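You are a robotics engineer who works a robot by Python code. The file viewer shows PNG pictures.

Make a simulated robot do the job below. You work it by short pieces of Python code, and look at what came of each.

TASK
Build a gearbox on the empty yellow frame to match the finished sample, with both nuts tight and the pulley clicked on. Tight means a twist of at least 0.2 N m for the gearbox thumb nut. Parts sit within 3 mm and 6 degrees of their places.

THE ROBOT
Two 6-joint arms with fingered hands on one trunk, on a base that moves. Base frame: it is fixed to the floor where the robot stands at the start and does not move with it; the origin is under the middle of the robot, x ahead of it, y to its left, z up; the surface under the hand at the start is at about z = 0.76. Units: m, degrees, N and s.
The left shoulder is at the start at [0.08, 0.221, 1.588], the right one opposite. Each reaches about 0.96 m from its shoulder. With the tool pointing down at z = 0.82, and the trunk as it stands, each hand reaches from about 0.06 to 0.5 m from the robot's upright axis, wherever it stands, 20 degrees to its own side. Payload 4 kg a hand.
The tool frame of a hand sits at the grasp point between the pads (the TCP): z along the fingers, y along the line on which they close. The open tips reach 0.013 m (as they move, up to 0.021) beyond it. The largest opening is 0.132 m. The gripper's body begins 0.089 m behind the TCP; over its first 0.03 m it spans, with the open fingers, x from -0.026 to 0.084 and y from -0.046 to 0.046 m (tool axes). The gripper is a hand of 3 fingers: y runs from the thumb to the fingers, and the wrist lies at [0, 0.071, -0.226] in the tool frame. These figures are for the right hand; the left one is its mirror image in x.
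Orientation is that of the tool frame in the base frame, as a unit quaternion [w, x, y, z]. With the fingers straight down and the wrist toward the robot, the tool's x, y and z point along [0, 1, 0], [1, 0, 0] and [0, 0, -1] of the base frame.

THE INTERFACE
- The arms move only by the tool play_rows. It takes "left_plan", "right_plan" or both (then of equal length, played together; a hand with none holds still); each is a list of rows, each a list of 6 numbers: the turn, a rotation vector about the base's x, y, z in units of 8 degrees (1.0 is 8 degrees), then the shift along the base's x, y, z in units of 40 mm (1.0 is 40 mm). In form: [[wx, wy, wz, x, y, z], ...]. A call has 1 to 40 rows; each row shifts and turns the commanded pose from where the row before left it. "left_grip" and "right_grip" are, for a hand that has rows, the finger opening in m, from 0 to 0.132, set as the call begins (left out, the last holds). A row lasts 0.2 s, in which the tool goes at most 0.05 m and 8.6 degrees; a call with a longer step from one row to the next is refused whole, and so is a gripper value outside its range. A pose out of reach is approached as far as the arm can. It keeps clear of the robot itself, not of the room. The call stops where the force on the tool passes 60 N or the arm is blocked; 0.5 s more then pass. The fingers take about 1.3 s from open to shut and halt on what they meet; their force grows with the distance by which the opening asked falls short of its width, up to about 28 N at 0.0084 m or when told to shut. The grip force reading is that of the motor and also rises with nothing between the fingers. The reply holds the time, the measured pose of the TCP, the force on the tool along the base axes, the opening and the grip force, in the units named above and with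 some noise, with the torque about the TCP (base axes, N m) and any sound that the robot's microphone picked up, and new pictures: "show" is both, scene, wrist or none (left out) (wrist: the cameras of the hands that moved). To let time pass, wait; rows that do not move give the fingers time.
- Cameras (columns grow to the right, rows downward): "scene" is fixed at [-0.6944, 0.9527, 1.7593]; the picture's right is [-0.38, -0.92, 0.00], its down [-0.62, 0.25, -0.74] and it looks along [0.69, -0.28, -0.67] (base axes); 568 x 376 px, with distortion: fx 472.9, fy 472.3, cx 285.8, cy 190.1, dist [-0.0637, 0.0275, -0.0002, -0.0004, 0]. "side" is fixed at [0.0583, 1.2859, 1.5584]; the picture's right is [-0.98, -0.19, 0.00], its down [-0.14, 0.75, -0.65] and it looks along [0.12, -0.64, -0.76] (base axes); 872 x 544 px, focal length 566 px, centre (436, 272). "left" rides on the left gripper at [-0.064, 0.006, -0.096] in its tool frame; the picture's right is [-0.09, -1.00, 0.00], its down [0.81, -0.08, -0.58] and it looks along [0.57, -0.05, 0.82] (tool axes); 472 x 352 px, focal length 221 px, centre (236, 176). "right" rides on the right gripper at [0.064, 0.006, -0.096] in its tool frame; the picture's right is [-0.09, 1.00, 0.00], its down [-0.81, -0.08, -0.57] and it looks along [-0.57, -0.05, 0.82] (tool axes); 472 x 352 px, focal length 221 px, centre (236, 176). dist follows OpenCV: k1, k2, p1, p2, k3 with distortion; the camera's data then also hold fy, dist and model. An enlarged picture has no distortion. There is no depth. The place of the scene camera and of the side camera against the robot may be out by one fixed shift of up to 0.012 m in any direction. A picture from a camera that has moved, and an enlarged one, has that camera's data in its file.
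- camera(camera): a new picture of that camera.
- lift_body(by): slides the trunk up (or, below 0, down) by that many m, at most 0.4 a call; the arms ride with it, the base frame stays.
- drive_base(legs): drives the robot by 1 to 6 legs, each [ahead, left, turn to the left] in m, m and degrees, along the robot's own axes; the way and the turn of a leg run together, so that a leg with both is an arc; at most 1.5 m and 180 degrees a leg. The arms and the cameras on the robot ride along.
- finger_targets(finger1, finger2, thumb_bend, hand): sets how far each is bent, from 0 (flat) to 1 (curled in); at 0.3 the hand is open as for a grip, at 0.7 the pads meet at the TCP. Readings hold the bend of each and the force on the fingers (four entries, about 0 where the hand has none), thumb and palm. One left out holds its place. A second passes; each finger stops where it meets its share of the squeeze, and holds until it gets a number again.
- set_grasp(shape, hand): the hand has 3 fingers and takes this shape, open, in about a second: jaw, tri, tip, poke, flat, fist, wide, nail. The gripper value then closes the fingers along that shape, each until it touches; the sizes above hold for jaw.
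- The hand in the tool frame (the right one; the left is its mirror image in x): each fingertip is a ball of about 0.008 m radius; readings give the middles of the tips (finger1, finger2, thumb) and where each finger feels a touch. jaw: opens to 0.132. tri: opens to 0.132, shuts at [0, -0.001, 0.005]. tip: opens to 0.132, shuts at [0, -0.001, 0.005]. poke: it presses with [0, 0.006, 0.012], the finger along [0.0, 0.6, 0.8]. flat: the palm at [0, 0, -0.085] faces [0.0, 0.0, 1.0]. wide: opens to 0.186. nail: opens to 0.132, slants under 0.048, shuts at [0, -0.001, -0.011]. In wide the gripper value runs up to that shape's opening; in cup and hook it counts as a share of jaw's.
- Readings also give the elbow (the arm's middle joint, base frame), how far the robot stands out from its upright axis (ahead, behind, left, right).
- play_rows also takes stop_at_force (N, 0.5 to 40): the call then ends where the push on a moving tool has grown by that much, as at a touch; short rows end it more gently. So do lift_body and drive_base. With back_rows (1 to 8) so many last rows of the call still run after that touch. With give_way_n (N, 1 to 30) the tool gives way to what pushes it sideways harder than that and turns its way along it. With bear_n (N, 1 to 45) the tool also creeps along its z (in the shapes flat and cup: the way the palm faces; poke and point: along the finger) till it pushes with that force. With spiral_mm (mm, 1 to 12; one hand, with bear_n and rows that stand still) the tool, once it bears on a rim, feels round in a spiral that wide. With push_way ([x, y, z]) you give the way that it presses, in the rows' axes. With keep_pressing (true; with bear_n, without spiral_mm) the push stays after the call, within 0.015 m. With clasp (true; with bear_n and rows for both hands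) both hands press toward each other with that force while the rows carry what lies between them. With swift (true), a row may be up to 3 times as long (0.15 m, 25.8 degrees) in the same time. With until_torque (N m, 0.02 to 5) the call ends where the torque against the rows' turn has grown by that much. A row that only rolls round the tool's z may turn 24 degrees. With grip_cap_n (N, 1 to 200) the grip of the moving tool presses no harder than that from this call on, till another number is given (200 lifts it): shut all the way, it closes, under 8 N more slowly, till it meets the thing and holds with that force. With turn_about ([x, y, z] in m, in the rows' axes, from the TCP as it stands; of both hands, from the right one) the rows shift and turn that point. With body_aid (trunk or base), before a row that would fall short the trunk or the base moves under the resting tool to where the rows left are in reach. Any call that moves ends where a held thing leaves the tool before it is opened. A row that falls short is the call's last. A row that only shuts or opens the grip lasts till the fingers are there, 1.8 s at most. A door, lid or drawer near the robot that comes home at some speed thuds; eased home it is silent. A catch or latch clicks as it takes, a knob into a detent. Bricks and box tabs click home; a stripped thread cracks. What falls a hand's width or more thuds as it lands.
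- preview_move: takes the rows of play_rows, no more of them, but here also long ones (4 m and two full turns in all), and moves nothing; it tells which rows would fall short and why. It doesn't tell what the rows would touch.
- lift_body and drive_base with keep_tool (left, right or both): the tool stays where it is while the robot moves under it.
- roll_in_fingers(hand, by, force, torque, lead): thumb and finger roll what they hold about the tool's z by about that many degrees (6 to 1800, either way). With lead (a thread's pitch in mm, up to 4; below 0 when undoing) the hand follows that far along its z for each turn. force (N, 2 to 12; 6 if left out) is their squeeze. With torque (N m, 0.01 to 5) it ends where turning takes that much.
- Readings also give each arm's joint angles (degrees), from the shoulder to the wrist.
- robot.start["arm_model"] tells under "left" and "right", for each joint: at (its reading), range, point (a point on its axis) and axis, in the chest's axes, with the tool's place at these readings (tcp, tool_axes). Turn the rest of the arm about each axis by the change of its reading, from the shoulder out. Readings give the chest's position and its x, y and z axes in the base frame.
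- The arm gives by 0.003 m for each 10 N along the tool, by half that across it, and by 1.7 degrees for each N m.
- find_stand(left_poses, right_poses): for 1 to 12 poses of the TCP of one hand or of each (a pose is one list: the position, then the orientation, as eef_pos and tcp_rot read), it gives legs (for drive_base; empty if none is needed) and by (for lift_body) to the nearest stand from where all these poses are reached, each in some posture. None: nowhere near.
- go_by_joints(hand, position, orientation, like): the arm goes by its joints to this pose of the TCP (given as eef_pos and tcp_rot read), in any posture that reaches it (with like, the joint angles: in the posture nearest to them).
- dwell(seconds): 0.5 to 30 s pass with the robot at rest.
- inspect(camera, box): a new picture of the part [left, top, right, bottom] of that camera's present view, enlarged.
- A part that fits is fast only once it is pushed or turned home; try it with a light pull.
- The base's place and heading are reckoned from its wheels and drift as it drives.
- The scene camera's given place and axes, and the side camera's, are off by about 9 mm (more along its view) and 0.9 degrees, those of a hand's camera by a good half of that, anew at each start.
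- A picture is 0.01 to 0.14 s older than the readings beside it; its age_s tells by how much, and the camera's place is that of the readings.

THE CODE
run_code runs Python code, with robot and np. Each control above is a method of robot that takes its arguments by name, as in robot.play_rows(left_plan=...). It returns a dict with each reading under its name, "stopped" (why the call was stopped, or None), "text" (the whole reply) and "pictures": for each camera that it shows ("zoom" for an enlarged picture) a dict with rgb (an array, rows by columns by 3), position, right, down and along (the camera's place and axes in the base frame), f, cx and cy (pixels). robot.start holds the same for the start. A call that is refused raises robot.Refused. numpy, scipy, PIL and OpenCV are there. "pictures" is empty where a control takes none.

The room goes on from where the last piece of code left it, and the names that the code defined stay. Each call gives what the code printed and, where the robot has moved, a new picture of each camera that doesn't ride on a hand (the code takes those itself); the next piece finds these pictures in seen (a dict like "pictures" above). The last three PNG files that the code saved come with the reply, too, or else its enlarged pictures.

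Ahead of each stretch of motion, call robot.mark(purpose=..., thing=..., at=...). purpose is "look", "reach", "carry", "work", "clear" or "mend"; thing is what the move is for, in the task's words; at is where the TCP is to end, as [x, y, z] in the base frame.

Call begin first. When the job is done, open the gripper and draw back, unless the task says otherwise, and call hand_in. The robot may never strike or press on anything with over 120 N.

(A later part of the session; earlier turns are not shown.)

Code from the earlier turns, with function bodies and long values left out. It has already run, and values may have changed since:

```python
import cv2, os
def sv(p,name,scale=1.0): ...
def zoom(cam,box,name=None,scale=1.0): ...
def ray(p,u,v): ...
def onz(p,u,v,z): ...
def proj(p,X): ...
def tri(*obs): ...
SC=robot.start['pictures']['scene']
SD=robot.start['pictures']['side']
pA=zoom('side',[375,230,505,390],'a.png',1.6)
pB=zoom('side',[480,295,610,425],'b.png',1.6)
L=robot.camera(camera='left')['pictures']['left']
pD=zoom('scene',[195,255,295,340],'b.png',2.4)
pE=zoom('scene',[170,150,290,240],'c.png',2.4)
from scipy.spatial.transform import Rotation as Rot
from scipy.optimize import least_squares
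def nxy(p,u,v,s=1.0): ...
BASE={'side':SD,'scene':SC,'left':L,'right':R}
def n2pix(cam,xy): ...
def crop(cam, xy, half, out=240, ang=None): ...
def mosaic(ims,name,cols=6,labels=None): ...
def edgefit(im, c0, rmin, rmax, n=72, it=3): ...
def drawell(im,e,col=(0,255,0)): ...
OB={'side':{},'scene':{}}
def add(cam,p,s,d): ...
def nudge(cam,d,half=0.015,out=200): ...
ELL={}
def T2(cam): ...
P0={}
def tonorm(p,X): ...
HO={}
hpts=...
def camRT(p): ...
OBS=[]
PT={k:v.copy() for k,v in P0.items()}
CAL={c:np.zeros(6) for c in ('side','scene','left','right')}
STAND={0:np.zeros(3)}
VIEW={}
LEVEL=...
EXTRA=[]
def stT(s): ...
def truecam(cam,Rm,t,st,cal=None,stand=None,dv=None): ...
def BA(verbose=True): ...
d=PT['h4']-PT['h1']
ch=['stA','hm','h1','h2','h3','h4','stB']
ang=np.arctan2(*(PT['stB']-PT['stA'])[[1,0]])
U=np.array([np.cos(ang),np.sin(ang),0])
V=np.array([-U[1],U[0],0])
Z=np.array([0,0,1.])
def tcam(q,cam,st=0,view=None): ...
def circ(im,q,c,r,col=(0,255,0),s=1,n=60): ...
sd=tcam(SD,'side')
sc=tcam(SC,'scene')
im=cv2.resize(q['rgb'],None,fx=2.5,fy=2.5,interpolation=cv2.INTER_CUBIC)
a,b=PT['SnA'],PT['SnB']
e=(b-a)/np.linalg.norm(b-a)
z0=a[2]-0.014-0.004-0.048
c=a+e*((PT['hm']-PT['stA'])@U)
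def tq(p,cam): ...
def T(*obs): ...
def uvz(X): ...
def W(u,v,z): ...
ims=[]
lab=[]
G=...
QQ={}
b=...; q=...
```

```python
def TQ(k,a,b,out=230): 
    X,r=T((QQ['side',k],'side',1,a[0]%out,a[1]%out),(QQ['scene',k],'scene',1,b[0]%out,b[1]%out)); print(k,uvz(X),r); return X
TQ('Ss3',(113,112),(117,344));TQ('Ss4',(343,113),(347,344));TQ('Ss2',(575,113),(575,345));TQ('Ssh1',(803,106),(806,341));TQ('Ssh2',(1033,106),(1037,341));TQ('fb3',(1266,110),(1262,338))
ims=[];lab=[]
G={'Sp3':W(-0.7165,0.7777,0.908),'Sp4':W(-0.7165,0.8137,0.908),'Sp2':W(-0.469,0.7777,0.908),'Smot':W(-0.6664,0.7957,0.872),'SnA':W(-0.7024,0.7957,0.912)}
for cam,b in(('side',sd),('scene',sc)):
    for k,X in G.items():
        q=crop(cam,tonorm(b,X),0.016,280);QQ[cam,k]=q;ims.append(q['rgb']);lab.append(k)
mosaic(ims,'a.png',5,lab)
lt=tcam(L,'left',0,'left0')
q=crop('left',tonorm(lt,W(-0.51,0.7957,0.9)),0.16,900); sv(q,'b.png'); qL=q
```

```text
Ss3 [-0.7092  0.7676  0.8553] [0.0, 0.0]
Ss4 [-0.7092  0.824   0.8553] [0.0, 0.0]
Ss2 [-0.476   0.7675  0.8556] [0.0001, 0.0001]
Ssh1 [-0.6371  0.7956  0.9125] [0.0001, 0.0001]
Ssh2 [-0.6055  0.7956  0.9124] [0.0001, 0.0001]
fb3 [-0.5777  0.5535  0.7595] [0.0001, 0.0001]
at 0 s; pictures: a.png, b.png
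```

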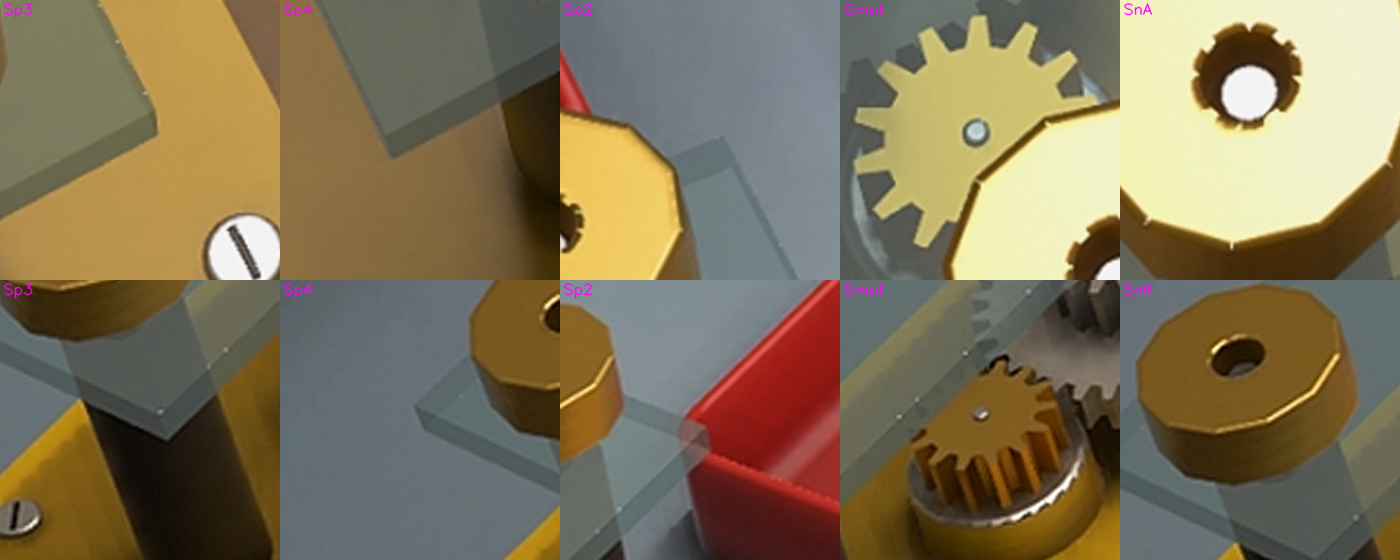

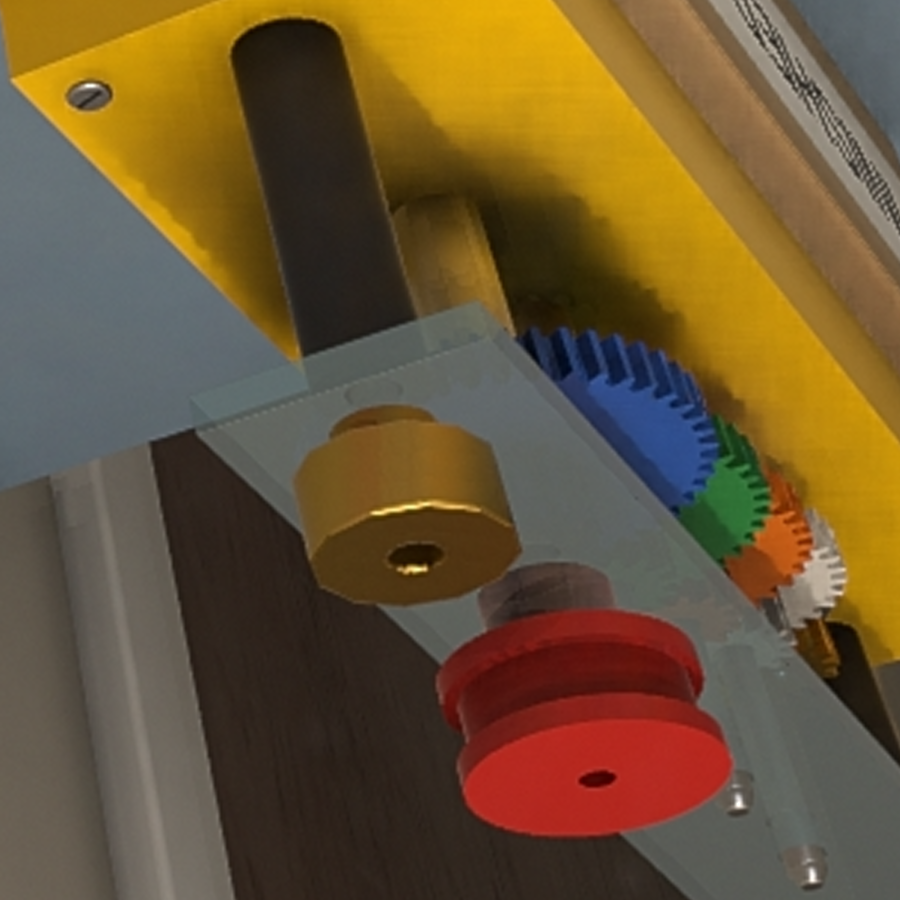

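```python
TQ('Sp3',(153,112),(163,411),280);TQ('Sp3',(158,133),(167,440),280);TQ('Sp4',(386,134),(415,407),280);TQ('Smot',(975,132),(982,413),280)
AM=robot.start['arm_model']
def fk(hand,q,full=False):
    m=AM[hand]; Rm=np.eye(3);t=np.zeros(3);pts=[];axs=[]
    for i in range(7):
        p=np.array(m['point'][i]);a=np.array(m['axis'][i]); pts.append(Rm@p+t);axs.append(Rm@a)
        if i==2: continue
        Ri=Rot.from_rotvec(a/np.linalg.norm(a)*np.radians(q[i]-m['at'][i])).as_matrix()
        t=t+Rm@(p-Ri@p);Rm=Rm@Ri
    Rt=np.array(m['tool_axes']).T
    out=(Rm@np.array(m['tcp'])+t,Rm@Rt)
    return out+(np.array(pts),np.array(axs)) if full else out
def ik(hand,p,Rt,q0,it=60):
    q=np.array(q0,float);lo,hi=np.array(AM[hand]['range']).T
    for k in range(it):
        pc,Rc,pts,axs=fk(hand,q,True); e=np.r_[p-pc,0.3*Rot.from_matrix(Rt@Rc.T).as_rotvec()]
        if np.linalg.norm(e)<2e-4: return q,0.0
        J=np.vstack([np.cross(axs,pc-pts).T,0.3*axs.T])
        dq=np.degrees(J.T@np.linalg.solve(J@J.T+1e-4*np.eye(6),e)); dq*=min(1,20/np.abs(dq).max()); q=np.clip(q+dq,lo,hi)
    return q,float(np.linalg.norm(e))
def Rdown(yaw):
    # tool z down, tool y along heading yaw (degrees)
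    a=np.radians(yaw); y=np.array([np.cos(a),np.sin(a),0]); z=np.array([0,0,-1.]); return np.array([np.cross(y,z),y,z]).T
print(fk('right',AM['right']['at']))
def solve_any(hand,p,Rt):
    best=[]
    for q5 in(-120,-40,40,120):
      for q6 in(-70,70):
        for q7 in(-100,0,100):
            q,e=ik(hand,p,Rt,[0,40,0,60,q5,q6,q7],40)
            if e==0 and not any(np.abs(q-b).max()<3 for b in best): best.append(q)
    return best
for dz in (0,0.2):
  for x in (0.45,0.6,0.8):
    for yaw in (0,90,180,270):
        print(dz,x,yaw,[b.round().astype(int).tolist() for b in solve_any('right',np.array([x,-0.15,0.82-1.5887+dz]),Rdown(yaw))])
```

```text
Sp3 [-0.7147  0.7758  0.9083] [0.0005, 0.0005]
Sp3 [-0.7151  0.7757  0.9037] [0.0, 0.0]
Sp4 [-0.7151  0.8157  0.9082] [0.0001, 0.0001]
Smot [-0.6658  0.7958  0.8726] [0.0001, 0.0001]
(array([ 0.5475,  0.0396, -0.5831]), array([[ 0.0002,  1.    ,  0.0043],
       [ 1.    , -0.0002,  0.0021],
       [ 0.0021,  0.0043, -1.    ]]))
0 0.45 0 [[-9, 23, 0, 35, 6, -98, 8]]
0 0.45 90 [[-21, 11, 0, 53, -37, -83, -58], [-21, 11, 0, 53, 143, 83, 122]]
0 0.45 180 [[-13, -4, 0, 71, -18, -29, -154], [-14, -4, 0, 71, 162, 29, 26]]
0 0.45 270 [[0, 6, 0, 60, -137, 72, -106], [0, 6, 0, 60, 43, -72, 74]]
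0 0.6 0 []
0 0.6 90 []
0 0.6 180 [[-9, 25, 0, 31, -20, -18, -154], [-9, 25, 0, 31, 160, 18, 26]]
0 0.6 270 []
0 0.8 0 []
0 0.8 90 []
0 0.8 180 []
0 0.8 270 []
0.2 0.45 0 []
0.2 0.45 90 [[-21, 3, 0, 98, -40, -112, -81], [-21, 3, 0, 98, 140, 112, 99]]
0.2 0.45 180 [[-14, -10, 0, 112, -10, -63, -165]]
0.2 0.45 270 [[0, -1, 0, 103, 40, -99, 98], [0, -1, 0, 103, -140, 99, -82]]
0.2 0.6 0 []
0.2 0.6 90 [[-15, 26, 0, 66, -39, -102, -80], [-15, 26, 0, 66, 141, 102, 100]]
0.2 0.6 180 [[-9, 12, 0, 87, -7, -59, -170]]
0.2 0.6 270 [[0, 23, 0, 71, 40, -93, 93], [0, 23, 0, 71, -140, 93, -87]]
0.2 0.8 0 []
0.2 0.8 90 []
0.2 0.8 180 []
0.2 0.8 270 []
at 0 s; pictures: none, as the robot has not moved
```

```python
def line(im,q,A,B,col=(0,255,0),s=1):
    P=np.array([proj(q,np.array(A)*(1-t)+np.array(B)*t)*s for t in np.linspace(0,1,12)]); cv2.polylines(im,[P.astype(np.int32)],False,col,1,cv2.LINE_AA)
def box(im,q,x0,x1,y0,y1,z,col,s):
    c=[(x0,y0,z),(x1,y0,z),(x1,y1,z),(x0,y1,z)]
    for i in range(4): line(im,q,c[i],c[(i+1)%4],col,s)
for q,n,s in((sc,'a.png',2.4),(sd,'b.png',1.6)):
    im=cv2.resize(q['rgb'],None,fx=s,fy=s,interpolation=cv2.INTER_CUBIC)
    box(im,q,-0.29,0.29,-0.29,0.29,0.2,(255,0,255),s); box(im,q,-0.1,0.1,-0.1,0.1,0.76,(0,255,255),s); box(im,q,-0.1,0.1,-0.1,0.1,0.25,(0,255,255),s)
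    line(im,q,W(-0.70,0.43,0),W(-0.70,0.43,0.7),(255,255,0),s); line(im,q,W(-0.755,0.376,0.76),W(0.9,0.376,0.76),(255,255,0),s)
    sv(im,n)
```

```text
at 0 s; pictures: a.png, b.png
```

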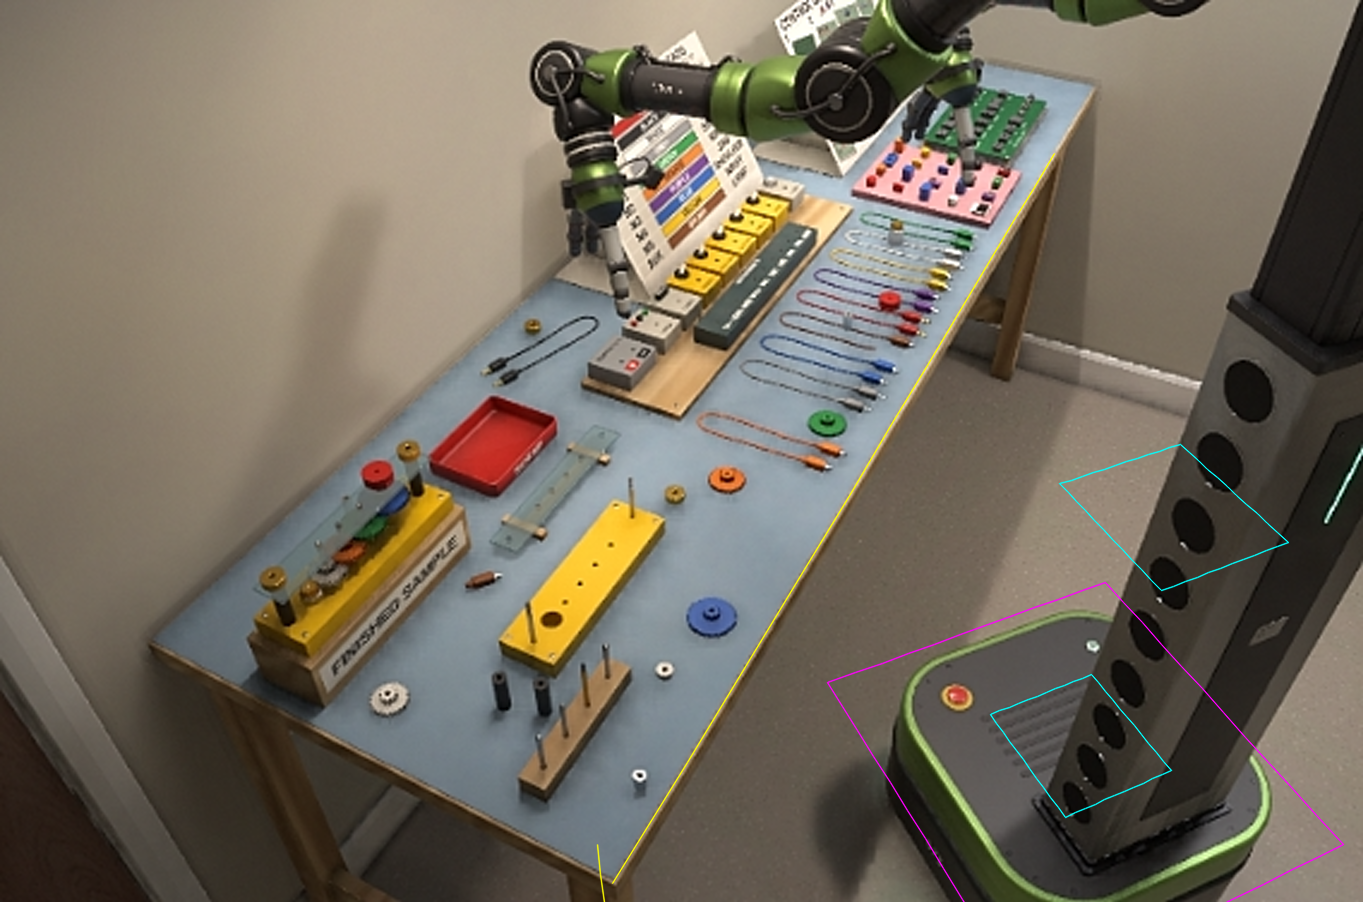

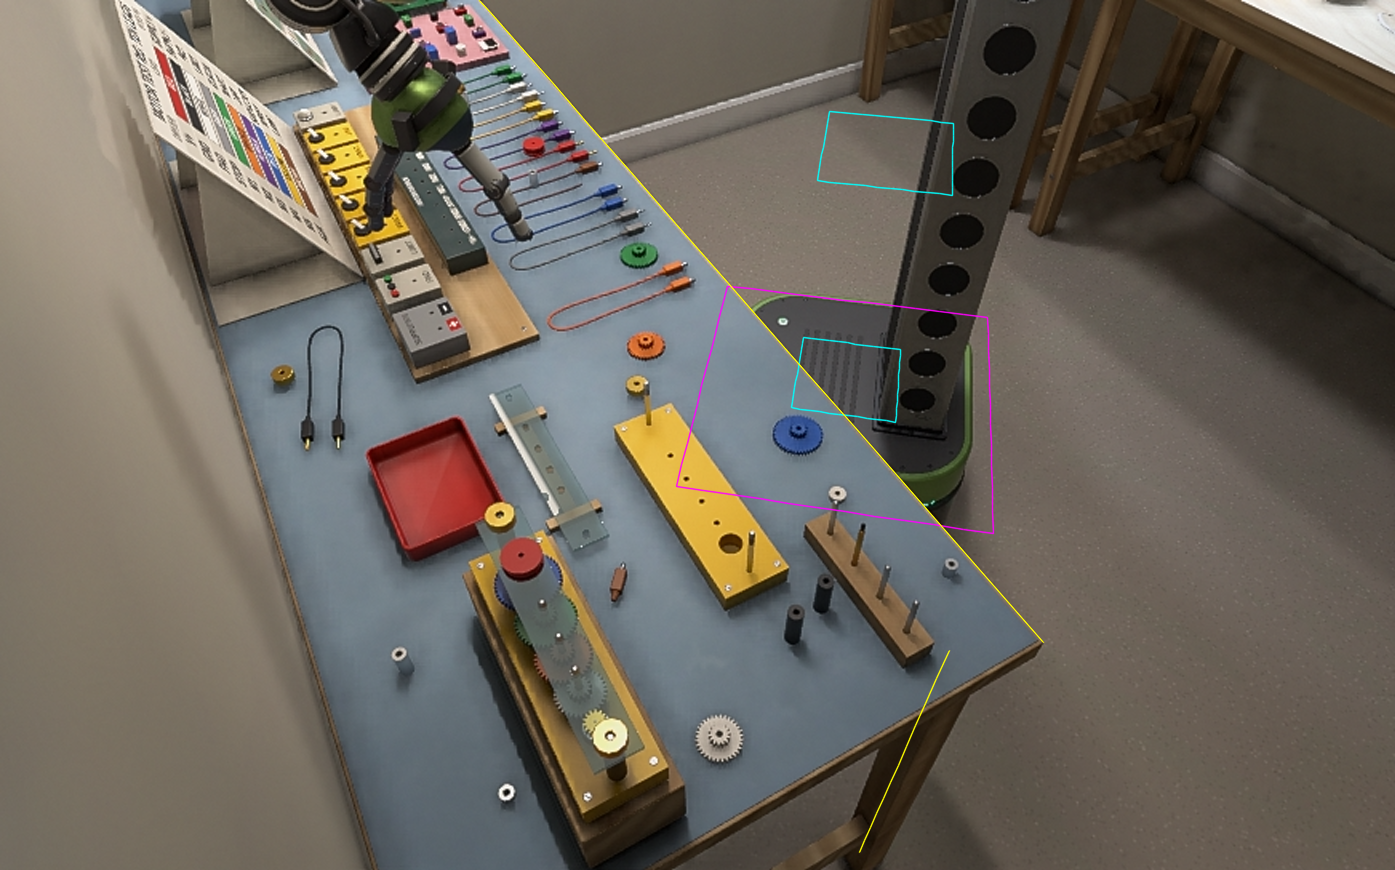

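```python
q=tcam(zoom('scene',[95,290,215,376],'a.png',2),'scene'); qq=q
q2=tcam(zoom('left',[230,270,350,352],'b.png',2),'left',0,'left0')
print(uvz(onz(sd,868/1.6,868/1.6,0)))
def chest_local(X,st):
    u0,v0,hd,dz=st; a=np.radians(hd)
    d=np.array([X[0]-u0,X[1]-v0]); fw=np.array([-np.sin(a),np.cos(a)]); lf=np.array([-np.cos(a),-np.sin(a)])
    return np.array([d@fw-0.0055,d@lf-0.002,X[2]-1.5887-dz])
def feas(hand,X,st,yaws):
    p=chest_local(X,st); out=[]; sh=np.array([0.075,0.22 if hand=='left' else -0.22]); az=np.degrees(np.arctan2(p[1]-sh[1],p[0]-sh[0]))
    q=np.array([az if hand=='left' else -az,20,0,70,-40,-90,-80.]); q,_=ik(hand,p,Rdown(az+90),q)
    for y in yaws:
        q2,e=ik(hand,p,Rdown(y-st[2]),q,40)
        if e==0: out.append(y); q=q2
    return (min(out),max(out)) if out else None
jobs=[('left','s3',(-0.689,0.494,0.83)),('left','s1',(-0.5625,0.494,0.83)),('left','s1up',(-0.5625,0.494,0.92)),('left','h1',(-0.496,0.59,0.79)),('left','h4up',(-0.395,0.59,0.92)),('left','sp2',(-0.649,0.406,0.77)),('left','sp2up',(-0.649,0.406,0.9)),('left','blue',(-0.422,0.44,0.77)),('left','blueup',(-0.422,0.44,0.9)),('left','sp3',(-0.641,0.878,0.765)),('left','sp3up',(-0.641,0.878,0.98)),('left','sp4',(-0.486,0.918,0.78)),('left','white',(-0.687,0.695,0.77)),
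('right','motor',(0.452,0.537,0.78)),('right','sp5',(0.183,0.517,0.78)),('right','green',(-0.044,0.455,0.77)),('right','greenup',(-0.044,0.455,0.9)),('right','nutB',(-0.047,0.934,0.77)),('right','hm',(-0.525,0.59,0.795)),('right','stA',(-0.561,0.59,0.85)),('right','plate',(-0.326,0.71,0.77)),('right','s3',(-0.689,0.494,0.83)),('right','blue',(-0.422,0.44,0.77)),('right','white',(-0.687,0.695,0.77))]
import time
t=time.time()
sts=[(-0.2,0.2,0,-0.25),(-0.25,0.22,0,-0.25),(-0.25,0.22,0,-0.33),(-0.3,0.22,0,-0.25)]
for h,n,X in jobs: print(h,n,[feas(h,X,st,list(range(60,260,10))) for st in sts])
print(time.time()-t)
```

```text
[-0.7262  0.4311  0.    ]
left s3 [(150, 220), (140, 220), (160, 220), (140, 210)]
left s1 [(130, 200), (120, 200), (140, 140), (110, 180)]
left s1up [(150, 180), None, None, None]
left h1 [(100, 180), (90, 170), (110, 170), (80, 160)]
left h4up [(110, 160), (100, 150), None, (90, 140)]
left sp2 [(140, 230), (140, 230), (160, 230), (140, 220)]
left sp2up [(170, 230), (170, 180), None, None]
left blue [(90, 170), (70, 150), (80, 130), (60, 140)]
left blueup [None, None, None, None]
left sp3 [(120, 190), (90, 190), (70, 180), None]
left sp3up [(100, 190), (110, 180), (120, 180), (110, 180)]
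left sp4 [(110, 180), (80, 170), (60, 170), (80, 170)]
left white [(100, 200), (100, 200), (120, 200), (100, 190)]
right motor [(60, 110), (60, 100), (60, 100), (60, 100)]
right sp5 [(60, 140), (60, 120), (60, 120), (60, 120)]
right green [(100, 190), (90, 180), (110, 160), (70, 160)]
right greenup [None, None, None, None]
right nutB [(120, 180), (190, 250), (70, 170), (90, 250)]
right hm [(140, 230), (60, 230), (140, 230), (120, 230)]
right stA [(150, 230), (110, 230), (140, 230), (130, 230)]
right plate [(80, 210), (100, 200), (120, 200), (100, 200)]
right s3 [None, (190, 240), (170, 240), (150, 240)]
right blue [(140, 240), (150, 240), (160, 240), (150, 240)]
right white [None, None, None, None]
40.63279318809509
at 0 s; pictures: a.png, b.png
```

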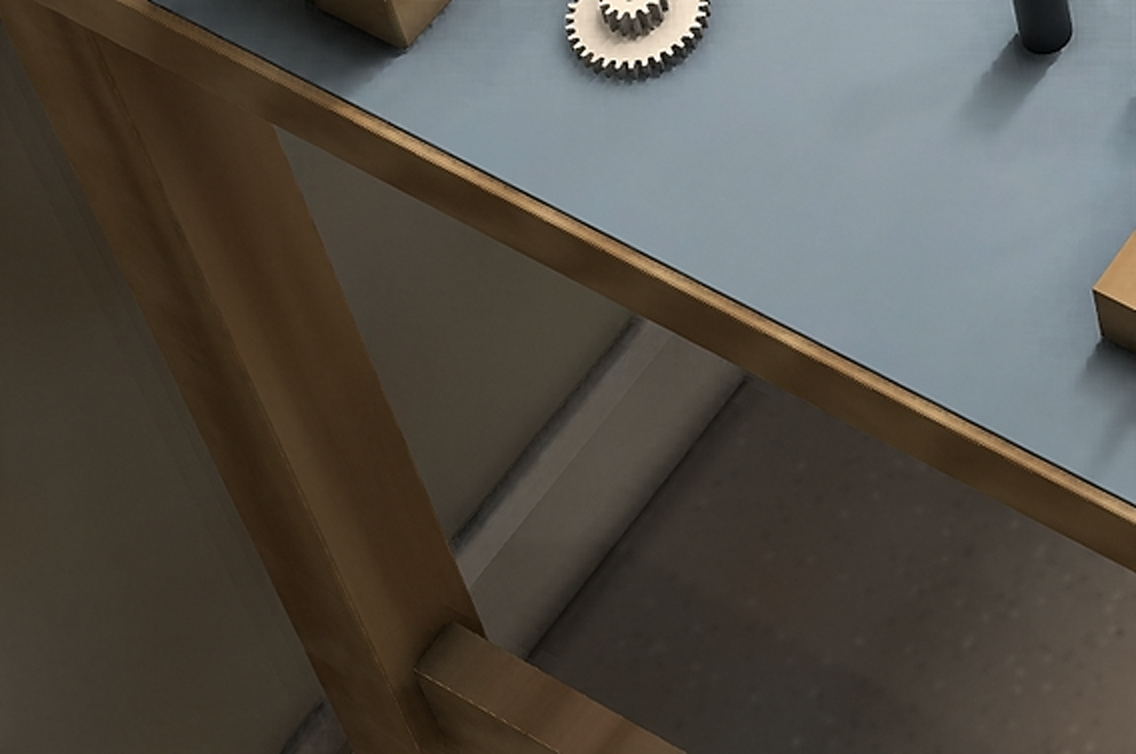

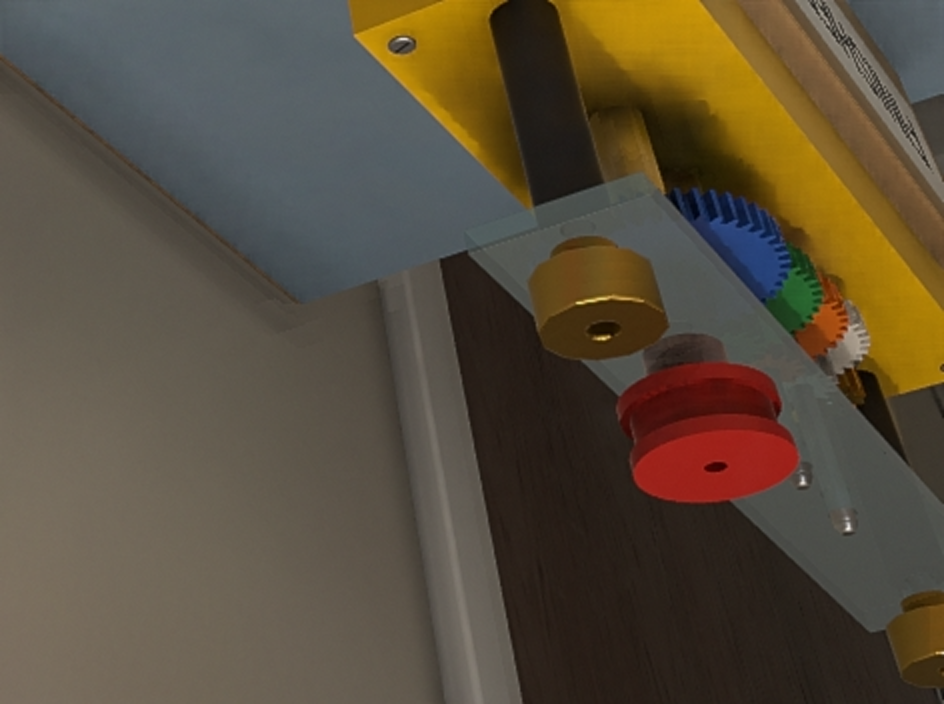

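```python
print('wall',uvz(onz(qq,745/2,380/2,0)),uvz(onz(qq,530/2,655/2,0)))
for i in range(4):
    r=robot.camera(camera='right'); p=r['pictures']['right']; print(list(r.keys()) if i==0 else '',p['position'],p['along'],p['age_s'])
print(r['text'])
for (cam,k),(e,half) in ELL.items():
    if cam=='side':
        d=PT[k]-sd['position']; print(k,round(max(e[1])*half/100*(d@sd['along'])*1000,2),round(min(e[1])*half/100*(d@sd['along'])*1000,2))
r=robot.preview_move(right_plan=[[0,0,1,0,0,0]]*15); print(r['text']); print(r.keys())
```

```text
wall [-0.4633  0.9839  0.    ] [-0.6249  0.9839  0.    ]
['stopped', 'text', 'taken', 'pictures'] [0.5611 0.1069 1.0963] [-0.0543 -0.5738 -0.8172] 0.035
 [0.5611 0.1069 1.0963] [-0.0543 -0.5738 -0.8172] 0.035
 [0.5611 0.1069 1.0963] [-0.0543 -0.5738 -0.8172] 0.035
 [0.5611 0.1069 1.0963] [-0.0543 -0.5738 -0.8172] 0.035
taken
h1 6.38 5.27
h2 6.38 5.17
h3 6.38 5.07
h4 6.36 4.96
hm 24.9 20.92
white 6.57 6.37
orange 6.48 4.46
green 6.53 3.99
blue 6.51 4.91
pulley 4.73 2.61
sp5 6.49 3.64
sp3 7.01 6.09
sp4 7.02 5.53
sp2 6.84 5.32
collar 6.56 5.15
pil1 6.8 5.7
pil2 6.75 5.88
Spul 4.93 3.99
right hand would fall short: row 2 (row 2: joint 5 at its end (1 is at the shoulder); short by 0.002 m and 4.0 degrees; another posture of the arm reaches the last pose; with body_aid the robot looks for a place from which the rows are in reach)
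right fingertips at the last pose, as now bent (base frame): [[0.504, 0.1, 0.997], [0.525, 0.112, 0.997], [0.589, -0.023, 0.998]]
dict_keys(['stopped', 'text', 'right hand would fall short', 'right fingertips at the last pose, as now bent (base frame)', 'pictures'])
at 0 s; pictures: scene, side
```

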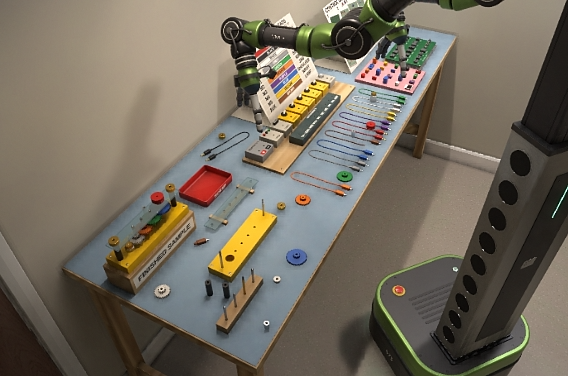

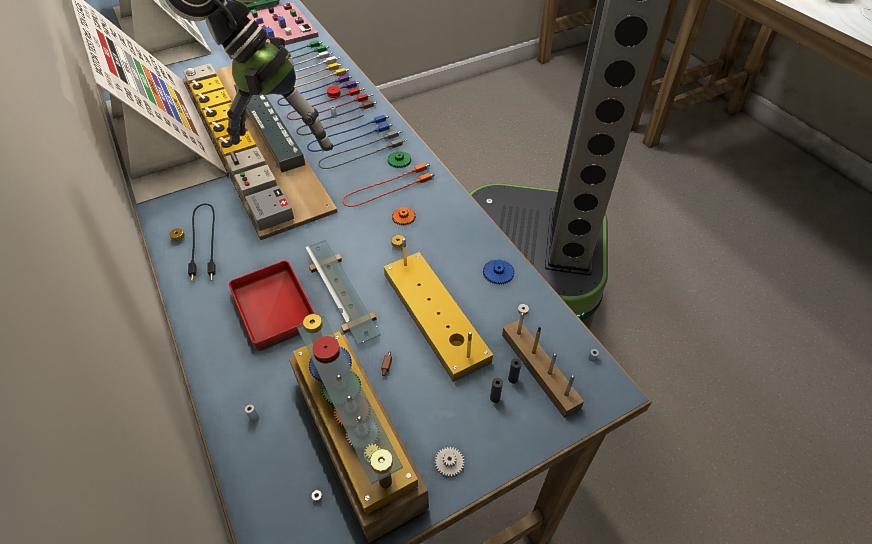

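```python
HD=np.degrees(np.arctan2(V[1],V[0]))
tgt=W(-0.28,0.22,0); th=np.radians(HD)
a=Rot.from_rotvec([0,0,-th/2]).apply(tgt)/(np.sin(th/2)/(th/2))
print(HD,tgt,a)
A=Rot.from_rotvec([0,0,th]).apply([0.553,0.0428,1.0])+tgt
robot.mark(purpose='reach',thing='motor',at=[float(x) for x in A])
S=robot.drive_base(legs=[[float(a[0]),float(a[1]),float(HD)]])
print(S['text'])
```

```text
39.59018103641228 [-0.0089  0.356   0.    ] [0.1144 0.3448 0.    ]
clock: 3.1
left_eef_pos: [-0.0467, 1.0928, 0.9981]
left_tcp_rot: [0.0, 0.425, 0.905, -0.002]
left_force: [-0.2, -0.2, -0.2]
left_ft_torque: [-0.03, -0.04, 0.02]
left_opening: 0.1321
left_grip_force: 0.1
left_shape: jaw
left_bend: [0.3, 0.3, 0.3]
left_finger forces: [0.1, 0.1, 0.0, 0.1, 0.0, 0.0]
left_fingertips: [[-0.0115, 0.0746, 0.0051], [0.0122, 0.0741, 0.0043], [0.0002, -0.0753, 0.0032]]
left_joint angles: [40.9, 31.9, 0.0, 54.0, -27.7, -115.5, -46.3]
left_elbow: [-0.0485, 0.8016, 1.2892]
right_eef_pos: [0.3904, 0.7395, 1.0]
right_tcp_rot: [0.001, 0.426, 0.905, -0.002]
right_force: [0.9, 0.3, 0.4]
right_ft_torque: [-0.01, 0.03, 0.02]
right_opening: 0.1319
right_grip_force: 0.1
right_shape: jaw
right_bend: [0.3, 0.3, 0.3]
right_finger forces: [0.0, 0.1, 0.0, 0.0, 0.0, 0.0]
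right_fingertips: [[0.0118, 0.0732, 0.004], [-0.0118, 0.0739, 0.005], [0.0004, -0.0753, 0.0043]]
right_joint angles: [-25.9, 40.3, 0.0, 39.4, 18.1, -115.7, 28.5]
right_elbow: [0.3043, 0.4788, 1.3257]
trunk travel left (down, up): [-0.84, 0.0]
robot x, y, heading: [-0.0077, 0.3547, 39.7]
stands out: [0.69, 0.29, 0.653, 0.312]
chest position: [-0.0057, 0.3573, 1.587]
chest axes: [[0.7692, 0.6391, -0.0033], [-0.6391, 0.7691, -0.0032], [0.0005, 0.0046, 1.0]]
at 3 s; pictures: scene, side
```

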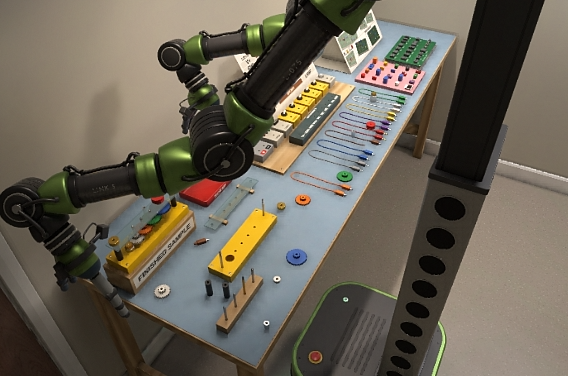

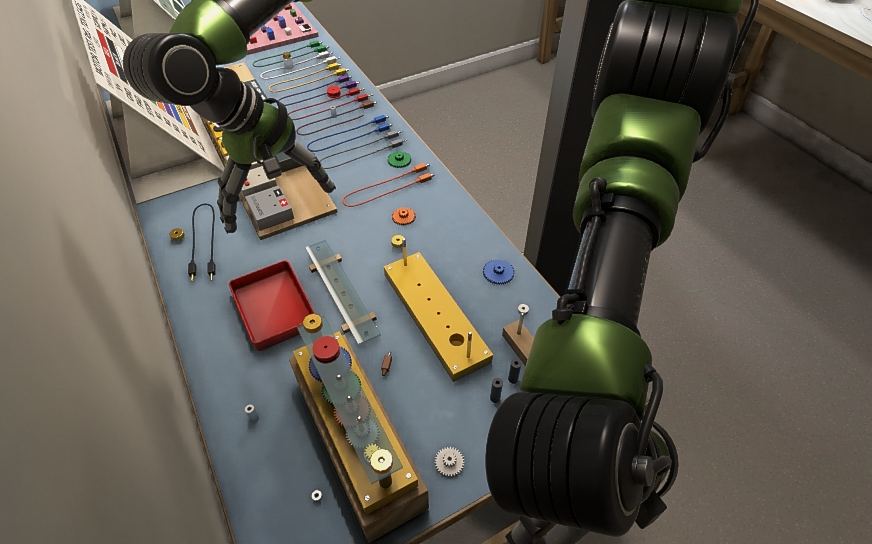

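```python
RAD=dict(h1=3.2,h2=3.2,h3=3.2,h4=3.2,hm=12.4,white=3.25,orange=3.25,green=3.25,blue=3.25,pulley=2.3,Spul=2.3,sp2=3.25,sp3=3.25,sp4=3.25,sp5=3.25,collar=3.25,pil1=3.3,pil2=3.3,nutA=3.1,nutB=3.1,SnA=3.1,SnB=3.1,fs1=-3.0,fs2=-3.0,fs3=-3.0,fs4=-3.0,stA=-2.1,stB=-2.1,motor=-1.0)
ST=1; STAND[1]=np.zeros(3); NV=[0]
def getcam(cam):
    if cam in('left','right'): BASE[cam]=robot.camera(camera=cam)['pictures'][cam]
    return tcam(BASE[cam],cam,ST)
def ortho(cam,tc,X,half,out=160,view=None):
    # picture of the level plane through X, seen from above: columns along U, rows along -V
    d=np.array(X)-tc['position']; dep=d@tc['along']
    if dep<0.03: return None
    xy=tonorm(tc,X); c=n2pix(cam,xy); H,Wd=BASE[cam]['rgb'].shape[:2]
    if not(4<c[0]<Wd-4 and 4<c[1]<H-4): return None
    cs=np.array([n2pix(cam,tonorm(tc,X+a*half*U+b*half*V)) for a in(-1,1) for b in(-1,1)])
    lo=cs.min(0)-1;hi=cs.max(0)+2; m=(lo+hi)/2; hw=np.maximum((hi-lo)/2,H/14)
    p=zoom(cam,[max(0,m[0]-hw[0]),max(0,m[1]-hw[1]),min(Wd,m[0]+hw[0]),min(H,m[1]+hw[1])])
    g=(np.arange(out)+0.5-out/2)*2*half/out; A,B=np.meshgrid(g,-g)
    D=d+A[...,None]*U+B[...,None]*V; z=D@tc['along']
    mx=(p['cx']+p['f']*(D@tc['right'])/z-0.5).astype(np.float32); my=(p['cy']+p['f']*(D@tc['down'])/z-0.5).astype(np.float32)
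    return cv2.remap(p['rgb'],mx,my,cv2.INTER_CUBIC)
def circfind(im,rpx,srch,sign=1):
    g=cv2.GaussianBlur(np.sqrt(im.astype(np.float32).mean(2)+5),(0,0),1.2); gy,gx=np.gradient(g); m=np.hypot(gx,gy); sat=np.percentile(m,90)+1e-6
    gx,gy=gx/(m+sat),gy/(m+sat)
    n=int(rpx+4); yy,xx=np.mgrid[-n:n+1,-n:n+1]; rr=np.hypot(xx,yy)+1e-6; w=np.exp(-0.5*((rr-rpx)/1.3)**2); w/=w.sum()
    sc_=sign*(cv2.filter2D(gx,-1,(w*xx/rr).astype(np.float32))+cv2.filter2D(gy,-1,(w*yy/rr).astype(np.float32))) if sign else cv2.filter2D(np.hypot(gx,gy),-1,w.astype(np.float32))
    N=im.shape[0]; Y,X=np.mgrid[:N,:N]; sm=np.where(np.hypot(X+.5-N/2,Y+.5-N/2)<srch,sc_,-1); i,j=np.unravel_index(np.argmax(sm),sm.shape)
    i=min(max(i,1),N-2);j=min(max(j,1),N-2)
    f=lambda a,b,c:np.clip(0.5*(a-c)/(a-2*b+c-1e-9),-1,1)
    return np.array([j+.5+f(*sc_[i,j-1:j+2]),i+.5+f(*sc_[i-1:i+2,j])]),float(sc_[i,j])
def findat(cam,tc,X,r,srch=0.003,out=160,sign=None):
    half=abs(r)/1000*1.35+srch; im=ortho(cam,tc,X,half,out)
    if im is None: return None
    k=out/2/half; c,s=circfind(im,abs(r)/1000*k,srch*k,np.sign(r) if sign is None else sign)
    off=np.array([c[0]-out/2,out/2-c[1]])/k; im=im.copy()
    cv2.circle(im,(int((c[0]-.5)*16),int((c[1]-.5)*16)),int(abs(r)/1000*k*16),(0,255,0),1,cv2.LINE_AA,4); cv2.drawMarker(im,(out//2,out//2),(255,0,0),cv2.MARKER_CROSS,6)
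    return dict(off=off,X=X+off[0]*U+off[1]*V,score=s,im=im)
CAND={}
def survey(cam,names=None,srch=0.003,name='a.png',maxd=0.6):
    tc=getcam(cam); NV[0]+=1; view=f'{cam[0]}{NV[0]}'; ims=[];lab=[];Rm,t=camRT(BASE[cam]); CAND[cam]={}
    for k in (names or [k for k in RAD if k not in GONE]):
        if np.linalg.norm(PT[k]-tc['position'])>maxd: continue
        f=findat(cam,tc,PT[k],RAD[k],srch)
        if f is None: continue
        dep=np.linalg.norm(PT[k]-tc['position'])
        CAND[cam][k]=dict(cam=cam,st=ST,view=view,R=Rm,t=t,k=k,xy=tonorm(tc,f['X']),s=max(0.0004,0.0001/dep)*(2 if k[:2] in('nu','Sn','fs','st') else 1),score=f['score'],off=f['off'])
        if f['score']>0.25: ims.append(f['im']);lab.append(f"{k} {f['score']:.2f}"); print(k,(f['off']*1000).round(2),round(f['score'],2),end='; ')
    print()
    if ims: mosaic(ims,name,8,lab)
def accept(cam,names):
    for k in names: OBS.append(CAND[cam][k])
GONE=set()
survey('right',srch=0.008,name='a.png'); survey('left',srch=0.008,name='b.png')
sv(np.hstack([BASE['left']['rgb'],BASE['right']['rgb']]),'c.png',1.5)
```

```text
h4 [ 2.71 -5.39] 0.97; nutA [ 4.49 -6.49] 0.47; nutB [ 8.   -1.25] 0.63; fs1 [ 4.04 -4.97] 0.68; stB [ 3.51 -6.29] 0.53;
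at 3 s; pictures: a.png, c.png
```

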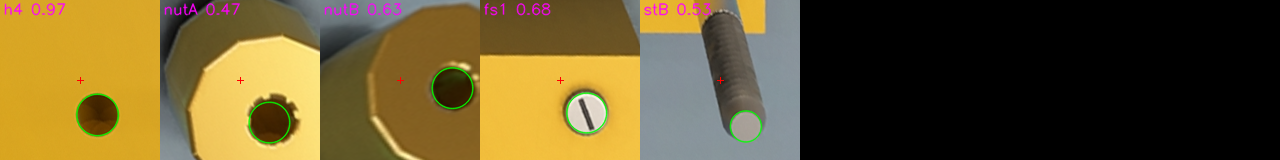

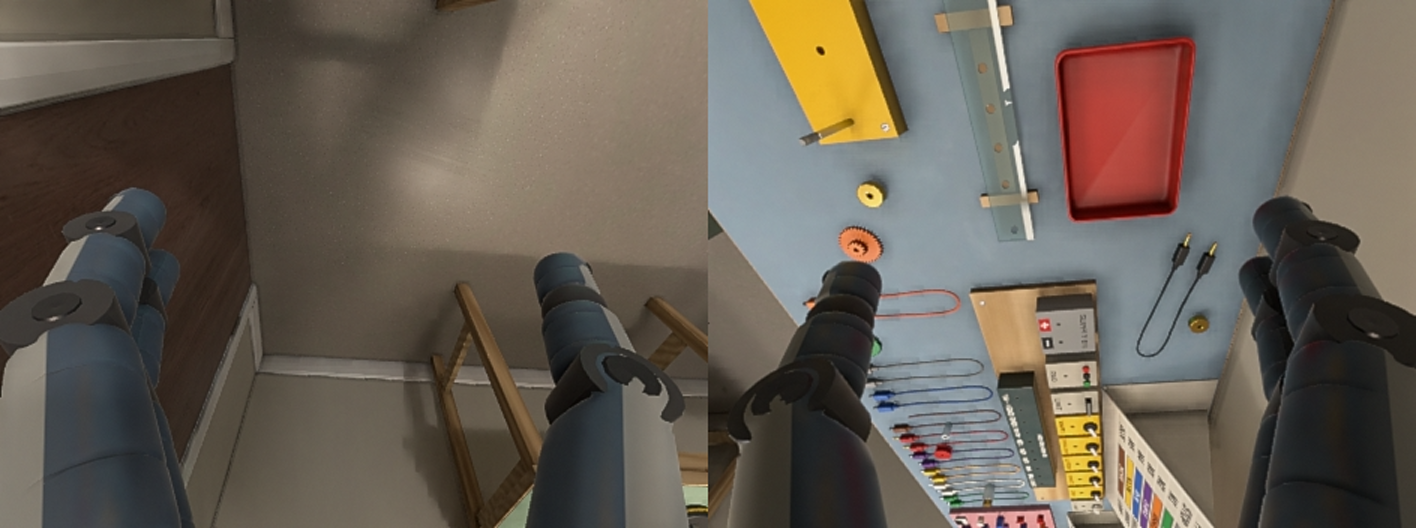

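```python
from collections import Counter
from scipy.sparse import lil_matrix
def BA(verbose=True):
    cnt=Counter(o['k'] for o in OBS); ks=[k for k in cnt if cnt[k]>=2]
    cams=list(CAL); sts=[s for s in STAND if s!=0]; use=[o for o in OBS if o['k'] in ks]
    keys=sorted({(o['cam'],o['view'] or '') for o in use}); first={(o['cam'],o['view'] or ''):o for o in use}
    R0=np.array([first[k]['R'] for k in keys]);t0=np.array([first[k]['t'] for k in keys]); ci=np.array([cams.index(k[0]) for k in keys]); hand=np.array([k[0] in('left','right') for k in keys])
    si=np.array([([0]+sts).index(first[k]['st']) if k[0] in('left','right') else 0 for k in keys])
    oi=np.array([keys.index((o['cam'],o['view'] or '')) for o in use]); pi=np.array([ks.index(o['k']) for o in use]); xy=np.array([o['xy'] for o in use]); sg=np.array([o['s'] for o in use])
    n1=6*len(cams);n2=n1+3*len(sts);n3=n2+6*len(keys)
    x0=np.concatenate([CAL[c] for c in cams]+[STAND[s] for s in sts]+[VIEW.get(k[1],np.zeros(6)) for k in keys]+[PT[k] for k in ks])
    cs=np.array([[np.radians(0.6)]*3+[0.008]*3 if c in('side','scene') else [np.radians(0.35)]*3+[0.003]*3 for c in cams])
    vsg=np.array([VSIG if h else [1e-6]*6 for h in hand]); lv=[[ks.index(k) for k in g if k in ks] for g in LEVEL]
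    def res(x):
        cal=x[:n1].reshape(-1,6); st=np.vstack([np.zeros(3),x[n1:n2].reshape(-1,3)]); vw=x[n2:n3].reshape(-1,6); pt=x[n3:].reshape(-1,3)
        c=cal[ci]; t=t0+np.einsum('nij,nj->ni',R0,c[:,3:])+vw[:,3:]; Rm=Rot.from_rotvec(vw[:,:3]).as_matrix()@R0@Rot.from_rotvec(c[:,:3]).as_matrix()
        A=Rot.from_rotvec(st[si][:,2:3]*Z).as_matrix(); Rm=A@Rm; t=np.einsum('nij,nj->ni',A,t)+st[si]*[1,1,0]
        d=np.einsum('nji,nj->ni',Rm[oi],pt[pi]-t[oi]); r=[((d[:,:2]/d[:,2:]-xy)/sg[:,None]).ravel(),(cal/cs).ravel(),(st[1:]/[0.03,0.03,0.05]).ravel(),(vw/vsg).ravel()]
        r+=[(pt[g,2]-pt[g,2].mean())/0.00015 for g in lv if g]
        r+=[np.atleast_1d(f(dict(zip(cams,cal)),dict(zip([0]+sts,st)),dict(zip(ks,pt)))) for f in EXTRA]
        return np.concatenate(r)
    x=x0.copy(); m=2*len(use)
    for it in range(5):
        r=res(x); J=np.array([(res(x+1e-7*e)-r)/1e-7 for e in np.eye(len(x))]).T
        w=np.ones(len(r)); 
        if it>0: w[:m]=(1+(r[:m]/2)**2)**-0.5
        H=(J*w[:,None]**2).T@J; dx=-np.linalg.solve(H,J.T@(w**2*r)); x+=dx
        if it>1 and np.abs(dx).max()<1e-5: break
    C=np.sqrt(np.diag(np.linalg.inv(H)))
    for i,c in enumerate(cams): CAL[c]=x[6*i:6*i+6]
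    for i,s in enumerate(sts): STAND[s]=x[n1+3*i:n1+3*i+3]
    for i,k in enumerate(keys):
        if hand[i]: VIEW[k[1]]=x[n2+6*i:n2+6*i+6]
    for i,k in enumerate(ks): PT[k]=x[n3+3*i:n3+3*i+3]
    r=res(x)[:m].reshape(-1,2)
    if verbose:
        print('rms',np.sqrt((r**2).mean()).round(2),[(o['view'] or o['cam'],o['k'],e.round(1).tolist()) for o,e in zip(use,r) if np.abs(e).max()>2.5])
        for i,c in enumerate(cams):
            if c in('left','right'): print(c,np.degrees(CAL[c][:3]).round(2),(CAL[c][3:]*1000).round(1),'+-',(C[6*i+3:6*i+6]*1000).round(1))
        for st in sts: print('stand',st,(STAND[st][:2]*1000).round(1),np.degrees(STAND[st][2]).round(2))
        print('h1',uvz(PT['h1']),'in readings',toread(PT['h1']))
VSIG=[np.radians(0.1)]*3+[0.0003]*3
def toread(X): A,b=stT(STAND[ST]); return A.T@(np.array(X)-b)
def totrue(X): A,b=stT(STAND[ST]); return A@np.array(X)+b
accept('right',['h4','fs1','stB']); BA()
survey('right',srch=0.004,name='a.png',maxd=0.9)
```

```text
rms 0.38 []
left [0.36 0.19 0.14] [-1.7 -0.2 -2.3] +- [2.2 2.1 2.1]
right [ 0.39 -0.03  0.12] [-1.3 -3.   1.1] +- [2.4 2.3 2.3]
stand 1 [1.5 2.4] 0.08
h1 [-0.496   0.5901  0.7865] in readings [0.1382 0.7557 0.7865]
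h4 [ 0.07 -0.13] 0.92; orange [ 0.24 -0.69] 0.55; pulley [ 0.87 -1.57] 0.71; sp5 [ 0.73 -1.32] 0.63; nutA [ 0.12 -0.27] 0.57; nutB [-1.34 -1.55] 0.76; fs1 [ 0.23 -0.07] 0.71; stB [ 0.05 -0.11] 0.56;
at 3 s; pictures: a.png
```

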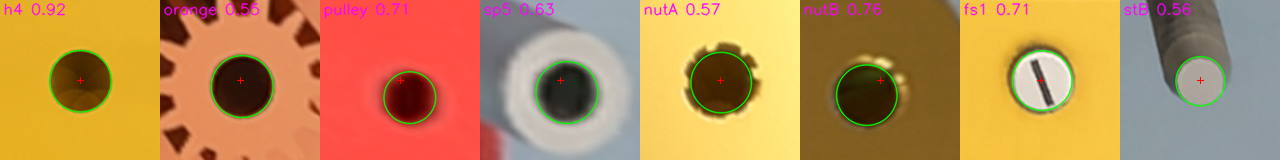

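```python
accept('right',['orange','pulley','sp5','nutA']); BA()
def quatR(q): return Rot.from_quat([q[1],q[2],q[3],q[0]]).as_matrix()
def meas(hand,s=None): s=s or S; return np.array(s[hand+'_eef_pos']),quatR(s[hand+'_tcp_rot'])
def Ryaw(yaw): return Rdown(HD+yaw-np.degrees(STAND[ST][2]))
def yawof(Rm): return (np.degrees(np.arctan2(Rm[1,1],Rm[0,1]))-HD+np.degrees(STAND[ST][2]))
def chest(s=None): s=s or S; return np.array(s['chest position']),np.array(s['chest axes']).T
def rows_of(p0,R0,poses):
    rows=[]
    for p,Rm in poses:
        rows.append([float(x) for x in np.r_[np.degrees(Rot.from_matrix(Rm@R0.T).as_rotvec())/8,(p-p0)/0.04]]); p0,R0=p,Rm
    return rows
def nominal_chest():
    c,A=chest(); return c,Rot.from_rotvec([0,0,np.arctan2(A[1,0],A[0,0])]).as_matrix()
def ikw(hand,p,Rm,q0,dz=0):
    c,A=nominal_chest(); return ik(hand,A.T@(p-c-dz*Z),A.T@Rm,q0)
def fkw(hand,q,full=False):
    c,A=nominal_chest(); o=fk(hand,q,True); return (c+A@o[0],A@o[1])+((c+o[2]@A.T,) if full else ())
def jpath(hand,qs,pend,Rend,n):
    p0,R0=meas(hand); qs=np.array(qs,float); from scipy.interpolate import CubicSpline
    f=CubicSpline(np.linspace(0,1,len(qs)),qs,bc_type='natural')
    pa,Ra=fkw(hand,qs[0]);pb,Rb=fkw(hand,qs[-1]); out=[]
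    for t in np.linspace(0,1,n+1)[1:]:
        s=0.65*t+0.35*(t*t*(3-2*t)); p,Rm=fkw(hand,f(s))
        e=(1-s)*Rot.from_matrix(R0@Ra.T).as_rotvec()+s*Rot.from_matrix(Rend@Rb.T).as_rotvec()
        out.append((p+(1-s)*(p0-pa)+s*(pend-pb),Rot.from_rotvec(e).as_matrix()@Rm))
    return out
qr=np.array(S['right_joint angles']);ql=np.array(S['left_joint angles'])
pr=toread(W(0.35,0.50,1.12));Rr=Ryaw(70); q1,e=ikw('right',pr,Rr,[60,20,0,70,-35,-70,-110]);print(q1.round(),e)
pl=toread(W(-0.90,0.27,1.11));Rl=Ryaw(215); q2,e=ikw('left',pl,Rl,[90,10,0,80,-35,-70,-110]);print(q2.round(),e)
N=27
PR=jpath('right',[qr,q1],pr,Rr,N);PL=jpath('left',[ql,q2],pl,Rl,N)
for (a,b),(c,d) in list(zip(PR,PL))[::2]: print(uvz(a),round(np.degrees(np.arccos(-b[2,2]))),uvz(c),round(np.degrees(np.arccos(-d[2,2]))))
rr=rows_of(*meas('right'),PR);rl=rows_of(*meas('left'),PL)
for r_ in(rr,rl): r_=np.array(r_); print(np.linalg.norm(r_[:,:3],axis=1).max()*8,np.linalg.norm(r_[:,3:],axis=1).max()*40)
print(robot.preview_move(right_plan=rr,left_plan=rl)['text'])
```

```text
rms 0.38 []
left [0.36 0.2  0.14] [-1.8 -0.3 -2.2] +- [2.1 2.  2.1]
right [0.4  0.05 0.15] [-1.5 -2.9  1.1] +- [2.4 2.2 2.3]
stand 1 [2.3 2.1] 0.16
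h1 [-0.496   0.5902  0.7864] in readings [0.1386 0.7559 0.7864]
[  57.    7.    0.  110.  -31.  -91. -135.] 0.0
[ 101.    9.    0.  110.   37.  -99. -172.] 0.3387702490990006
[-0.3071  0.7872  0.9995] 3 [-0.8735  0.6546  0.9974] 2
[-0.2719  0.8186  1.0004] 9 [-0.8772  0.6409  0.9979] 7
[-0.2265  0.8482  1.0043] 16 [-0.8817  0.6239  1.0017] 12
[-0.1713  0.8714  1.0112] 22 [-0.8869  0.6031  1.0093] 17
[-0.1079  0.8843  1.0205] 27 [-0.8924  0.5778  1.0203] 21
[-0.039   0.8836  1.0312] 31 [-0.8975  0.5476  1.0337] 24
[0.0322 0.8679 1.0422] 32 [-0.9016  0.513   1.0479] 26
[0.1021 0.8373 1.0527] 32 [-0.9042  0.4751  1.0617] 26
[0.1673 0.7932 1.0627] 29 [-0.9052  0.4355  1.074 ] 24
[0.225  0.7385 1.0726] 25 [-0.9048  0.396   1.0842] 21
[0.2728 0.6769 1.0831] 19 [-0.9035  0.3584  1.0925] 16
[0.3097 0.6129 1.0947] 12 [-0.9019  0.3242  1.0993] 11
[0.3355 0.551  1.1073] 6 [-0.9004  0.2942  1.1051] 5
code22:33: RuntimeWarning: invalid value encountered in arccos
  for (a,b),(c,d) in list(zip(PR,PL))[::2]: print(uvz(a),round(np.degrees(np.arccos(-b[2,2]))),uvz(c),round(np.degrees(np.arccos(-d[2,2]))))
Traceback (most recent call last):
  File "code22", line 33, in <module>
    for (a,b),(c,d) in list(zip(PR,PL))[::2]: print(uvz(a),round(np.degrees(np.arccos(-b[2,2]))),uvz(c),round(np.degrees(np.arccos(-d[2,2]))))
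                                                           ~~~~~^^^^^^^^^^^^^^^^^^^^^^^^^^^^^^^^
ValueError: cannot convert float NaN to integer
at 3 s; pictures: none, as the robot has not moved
```

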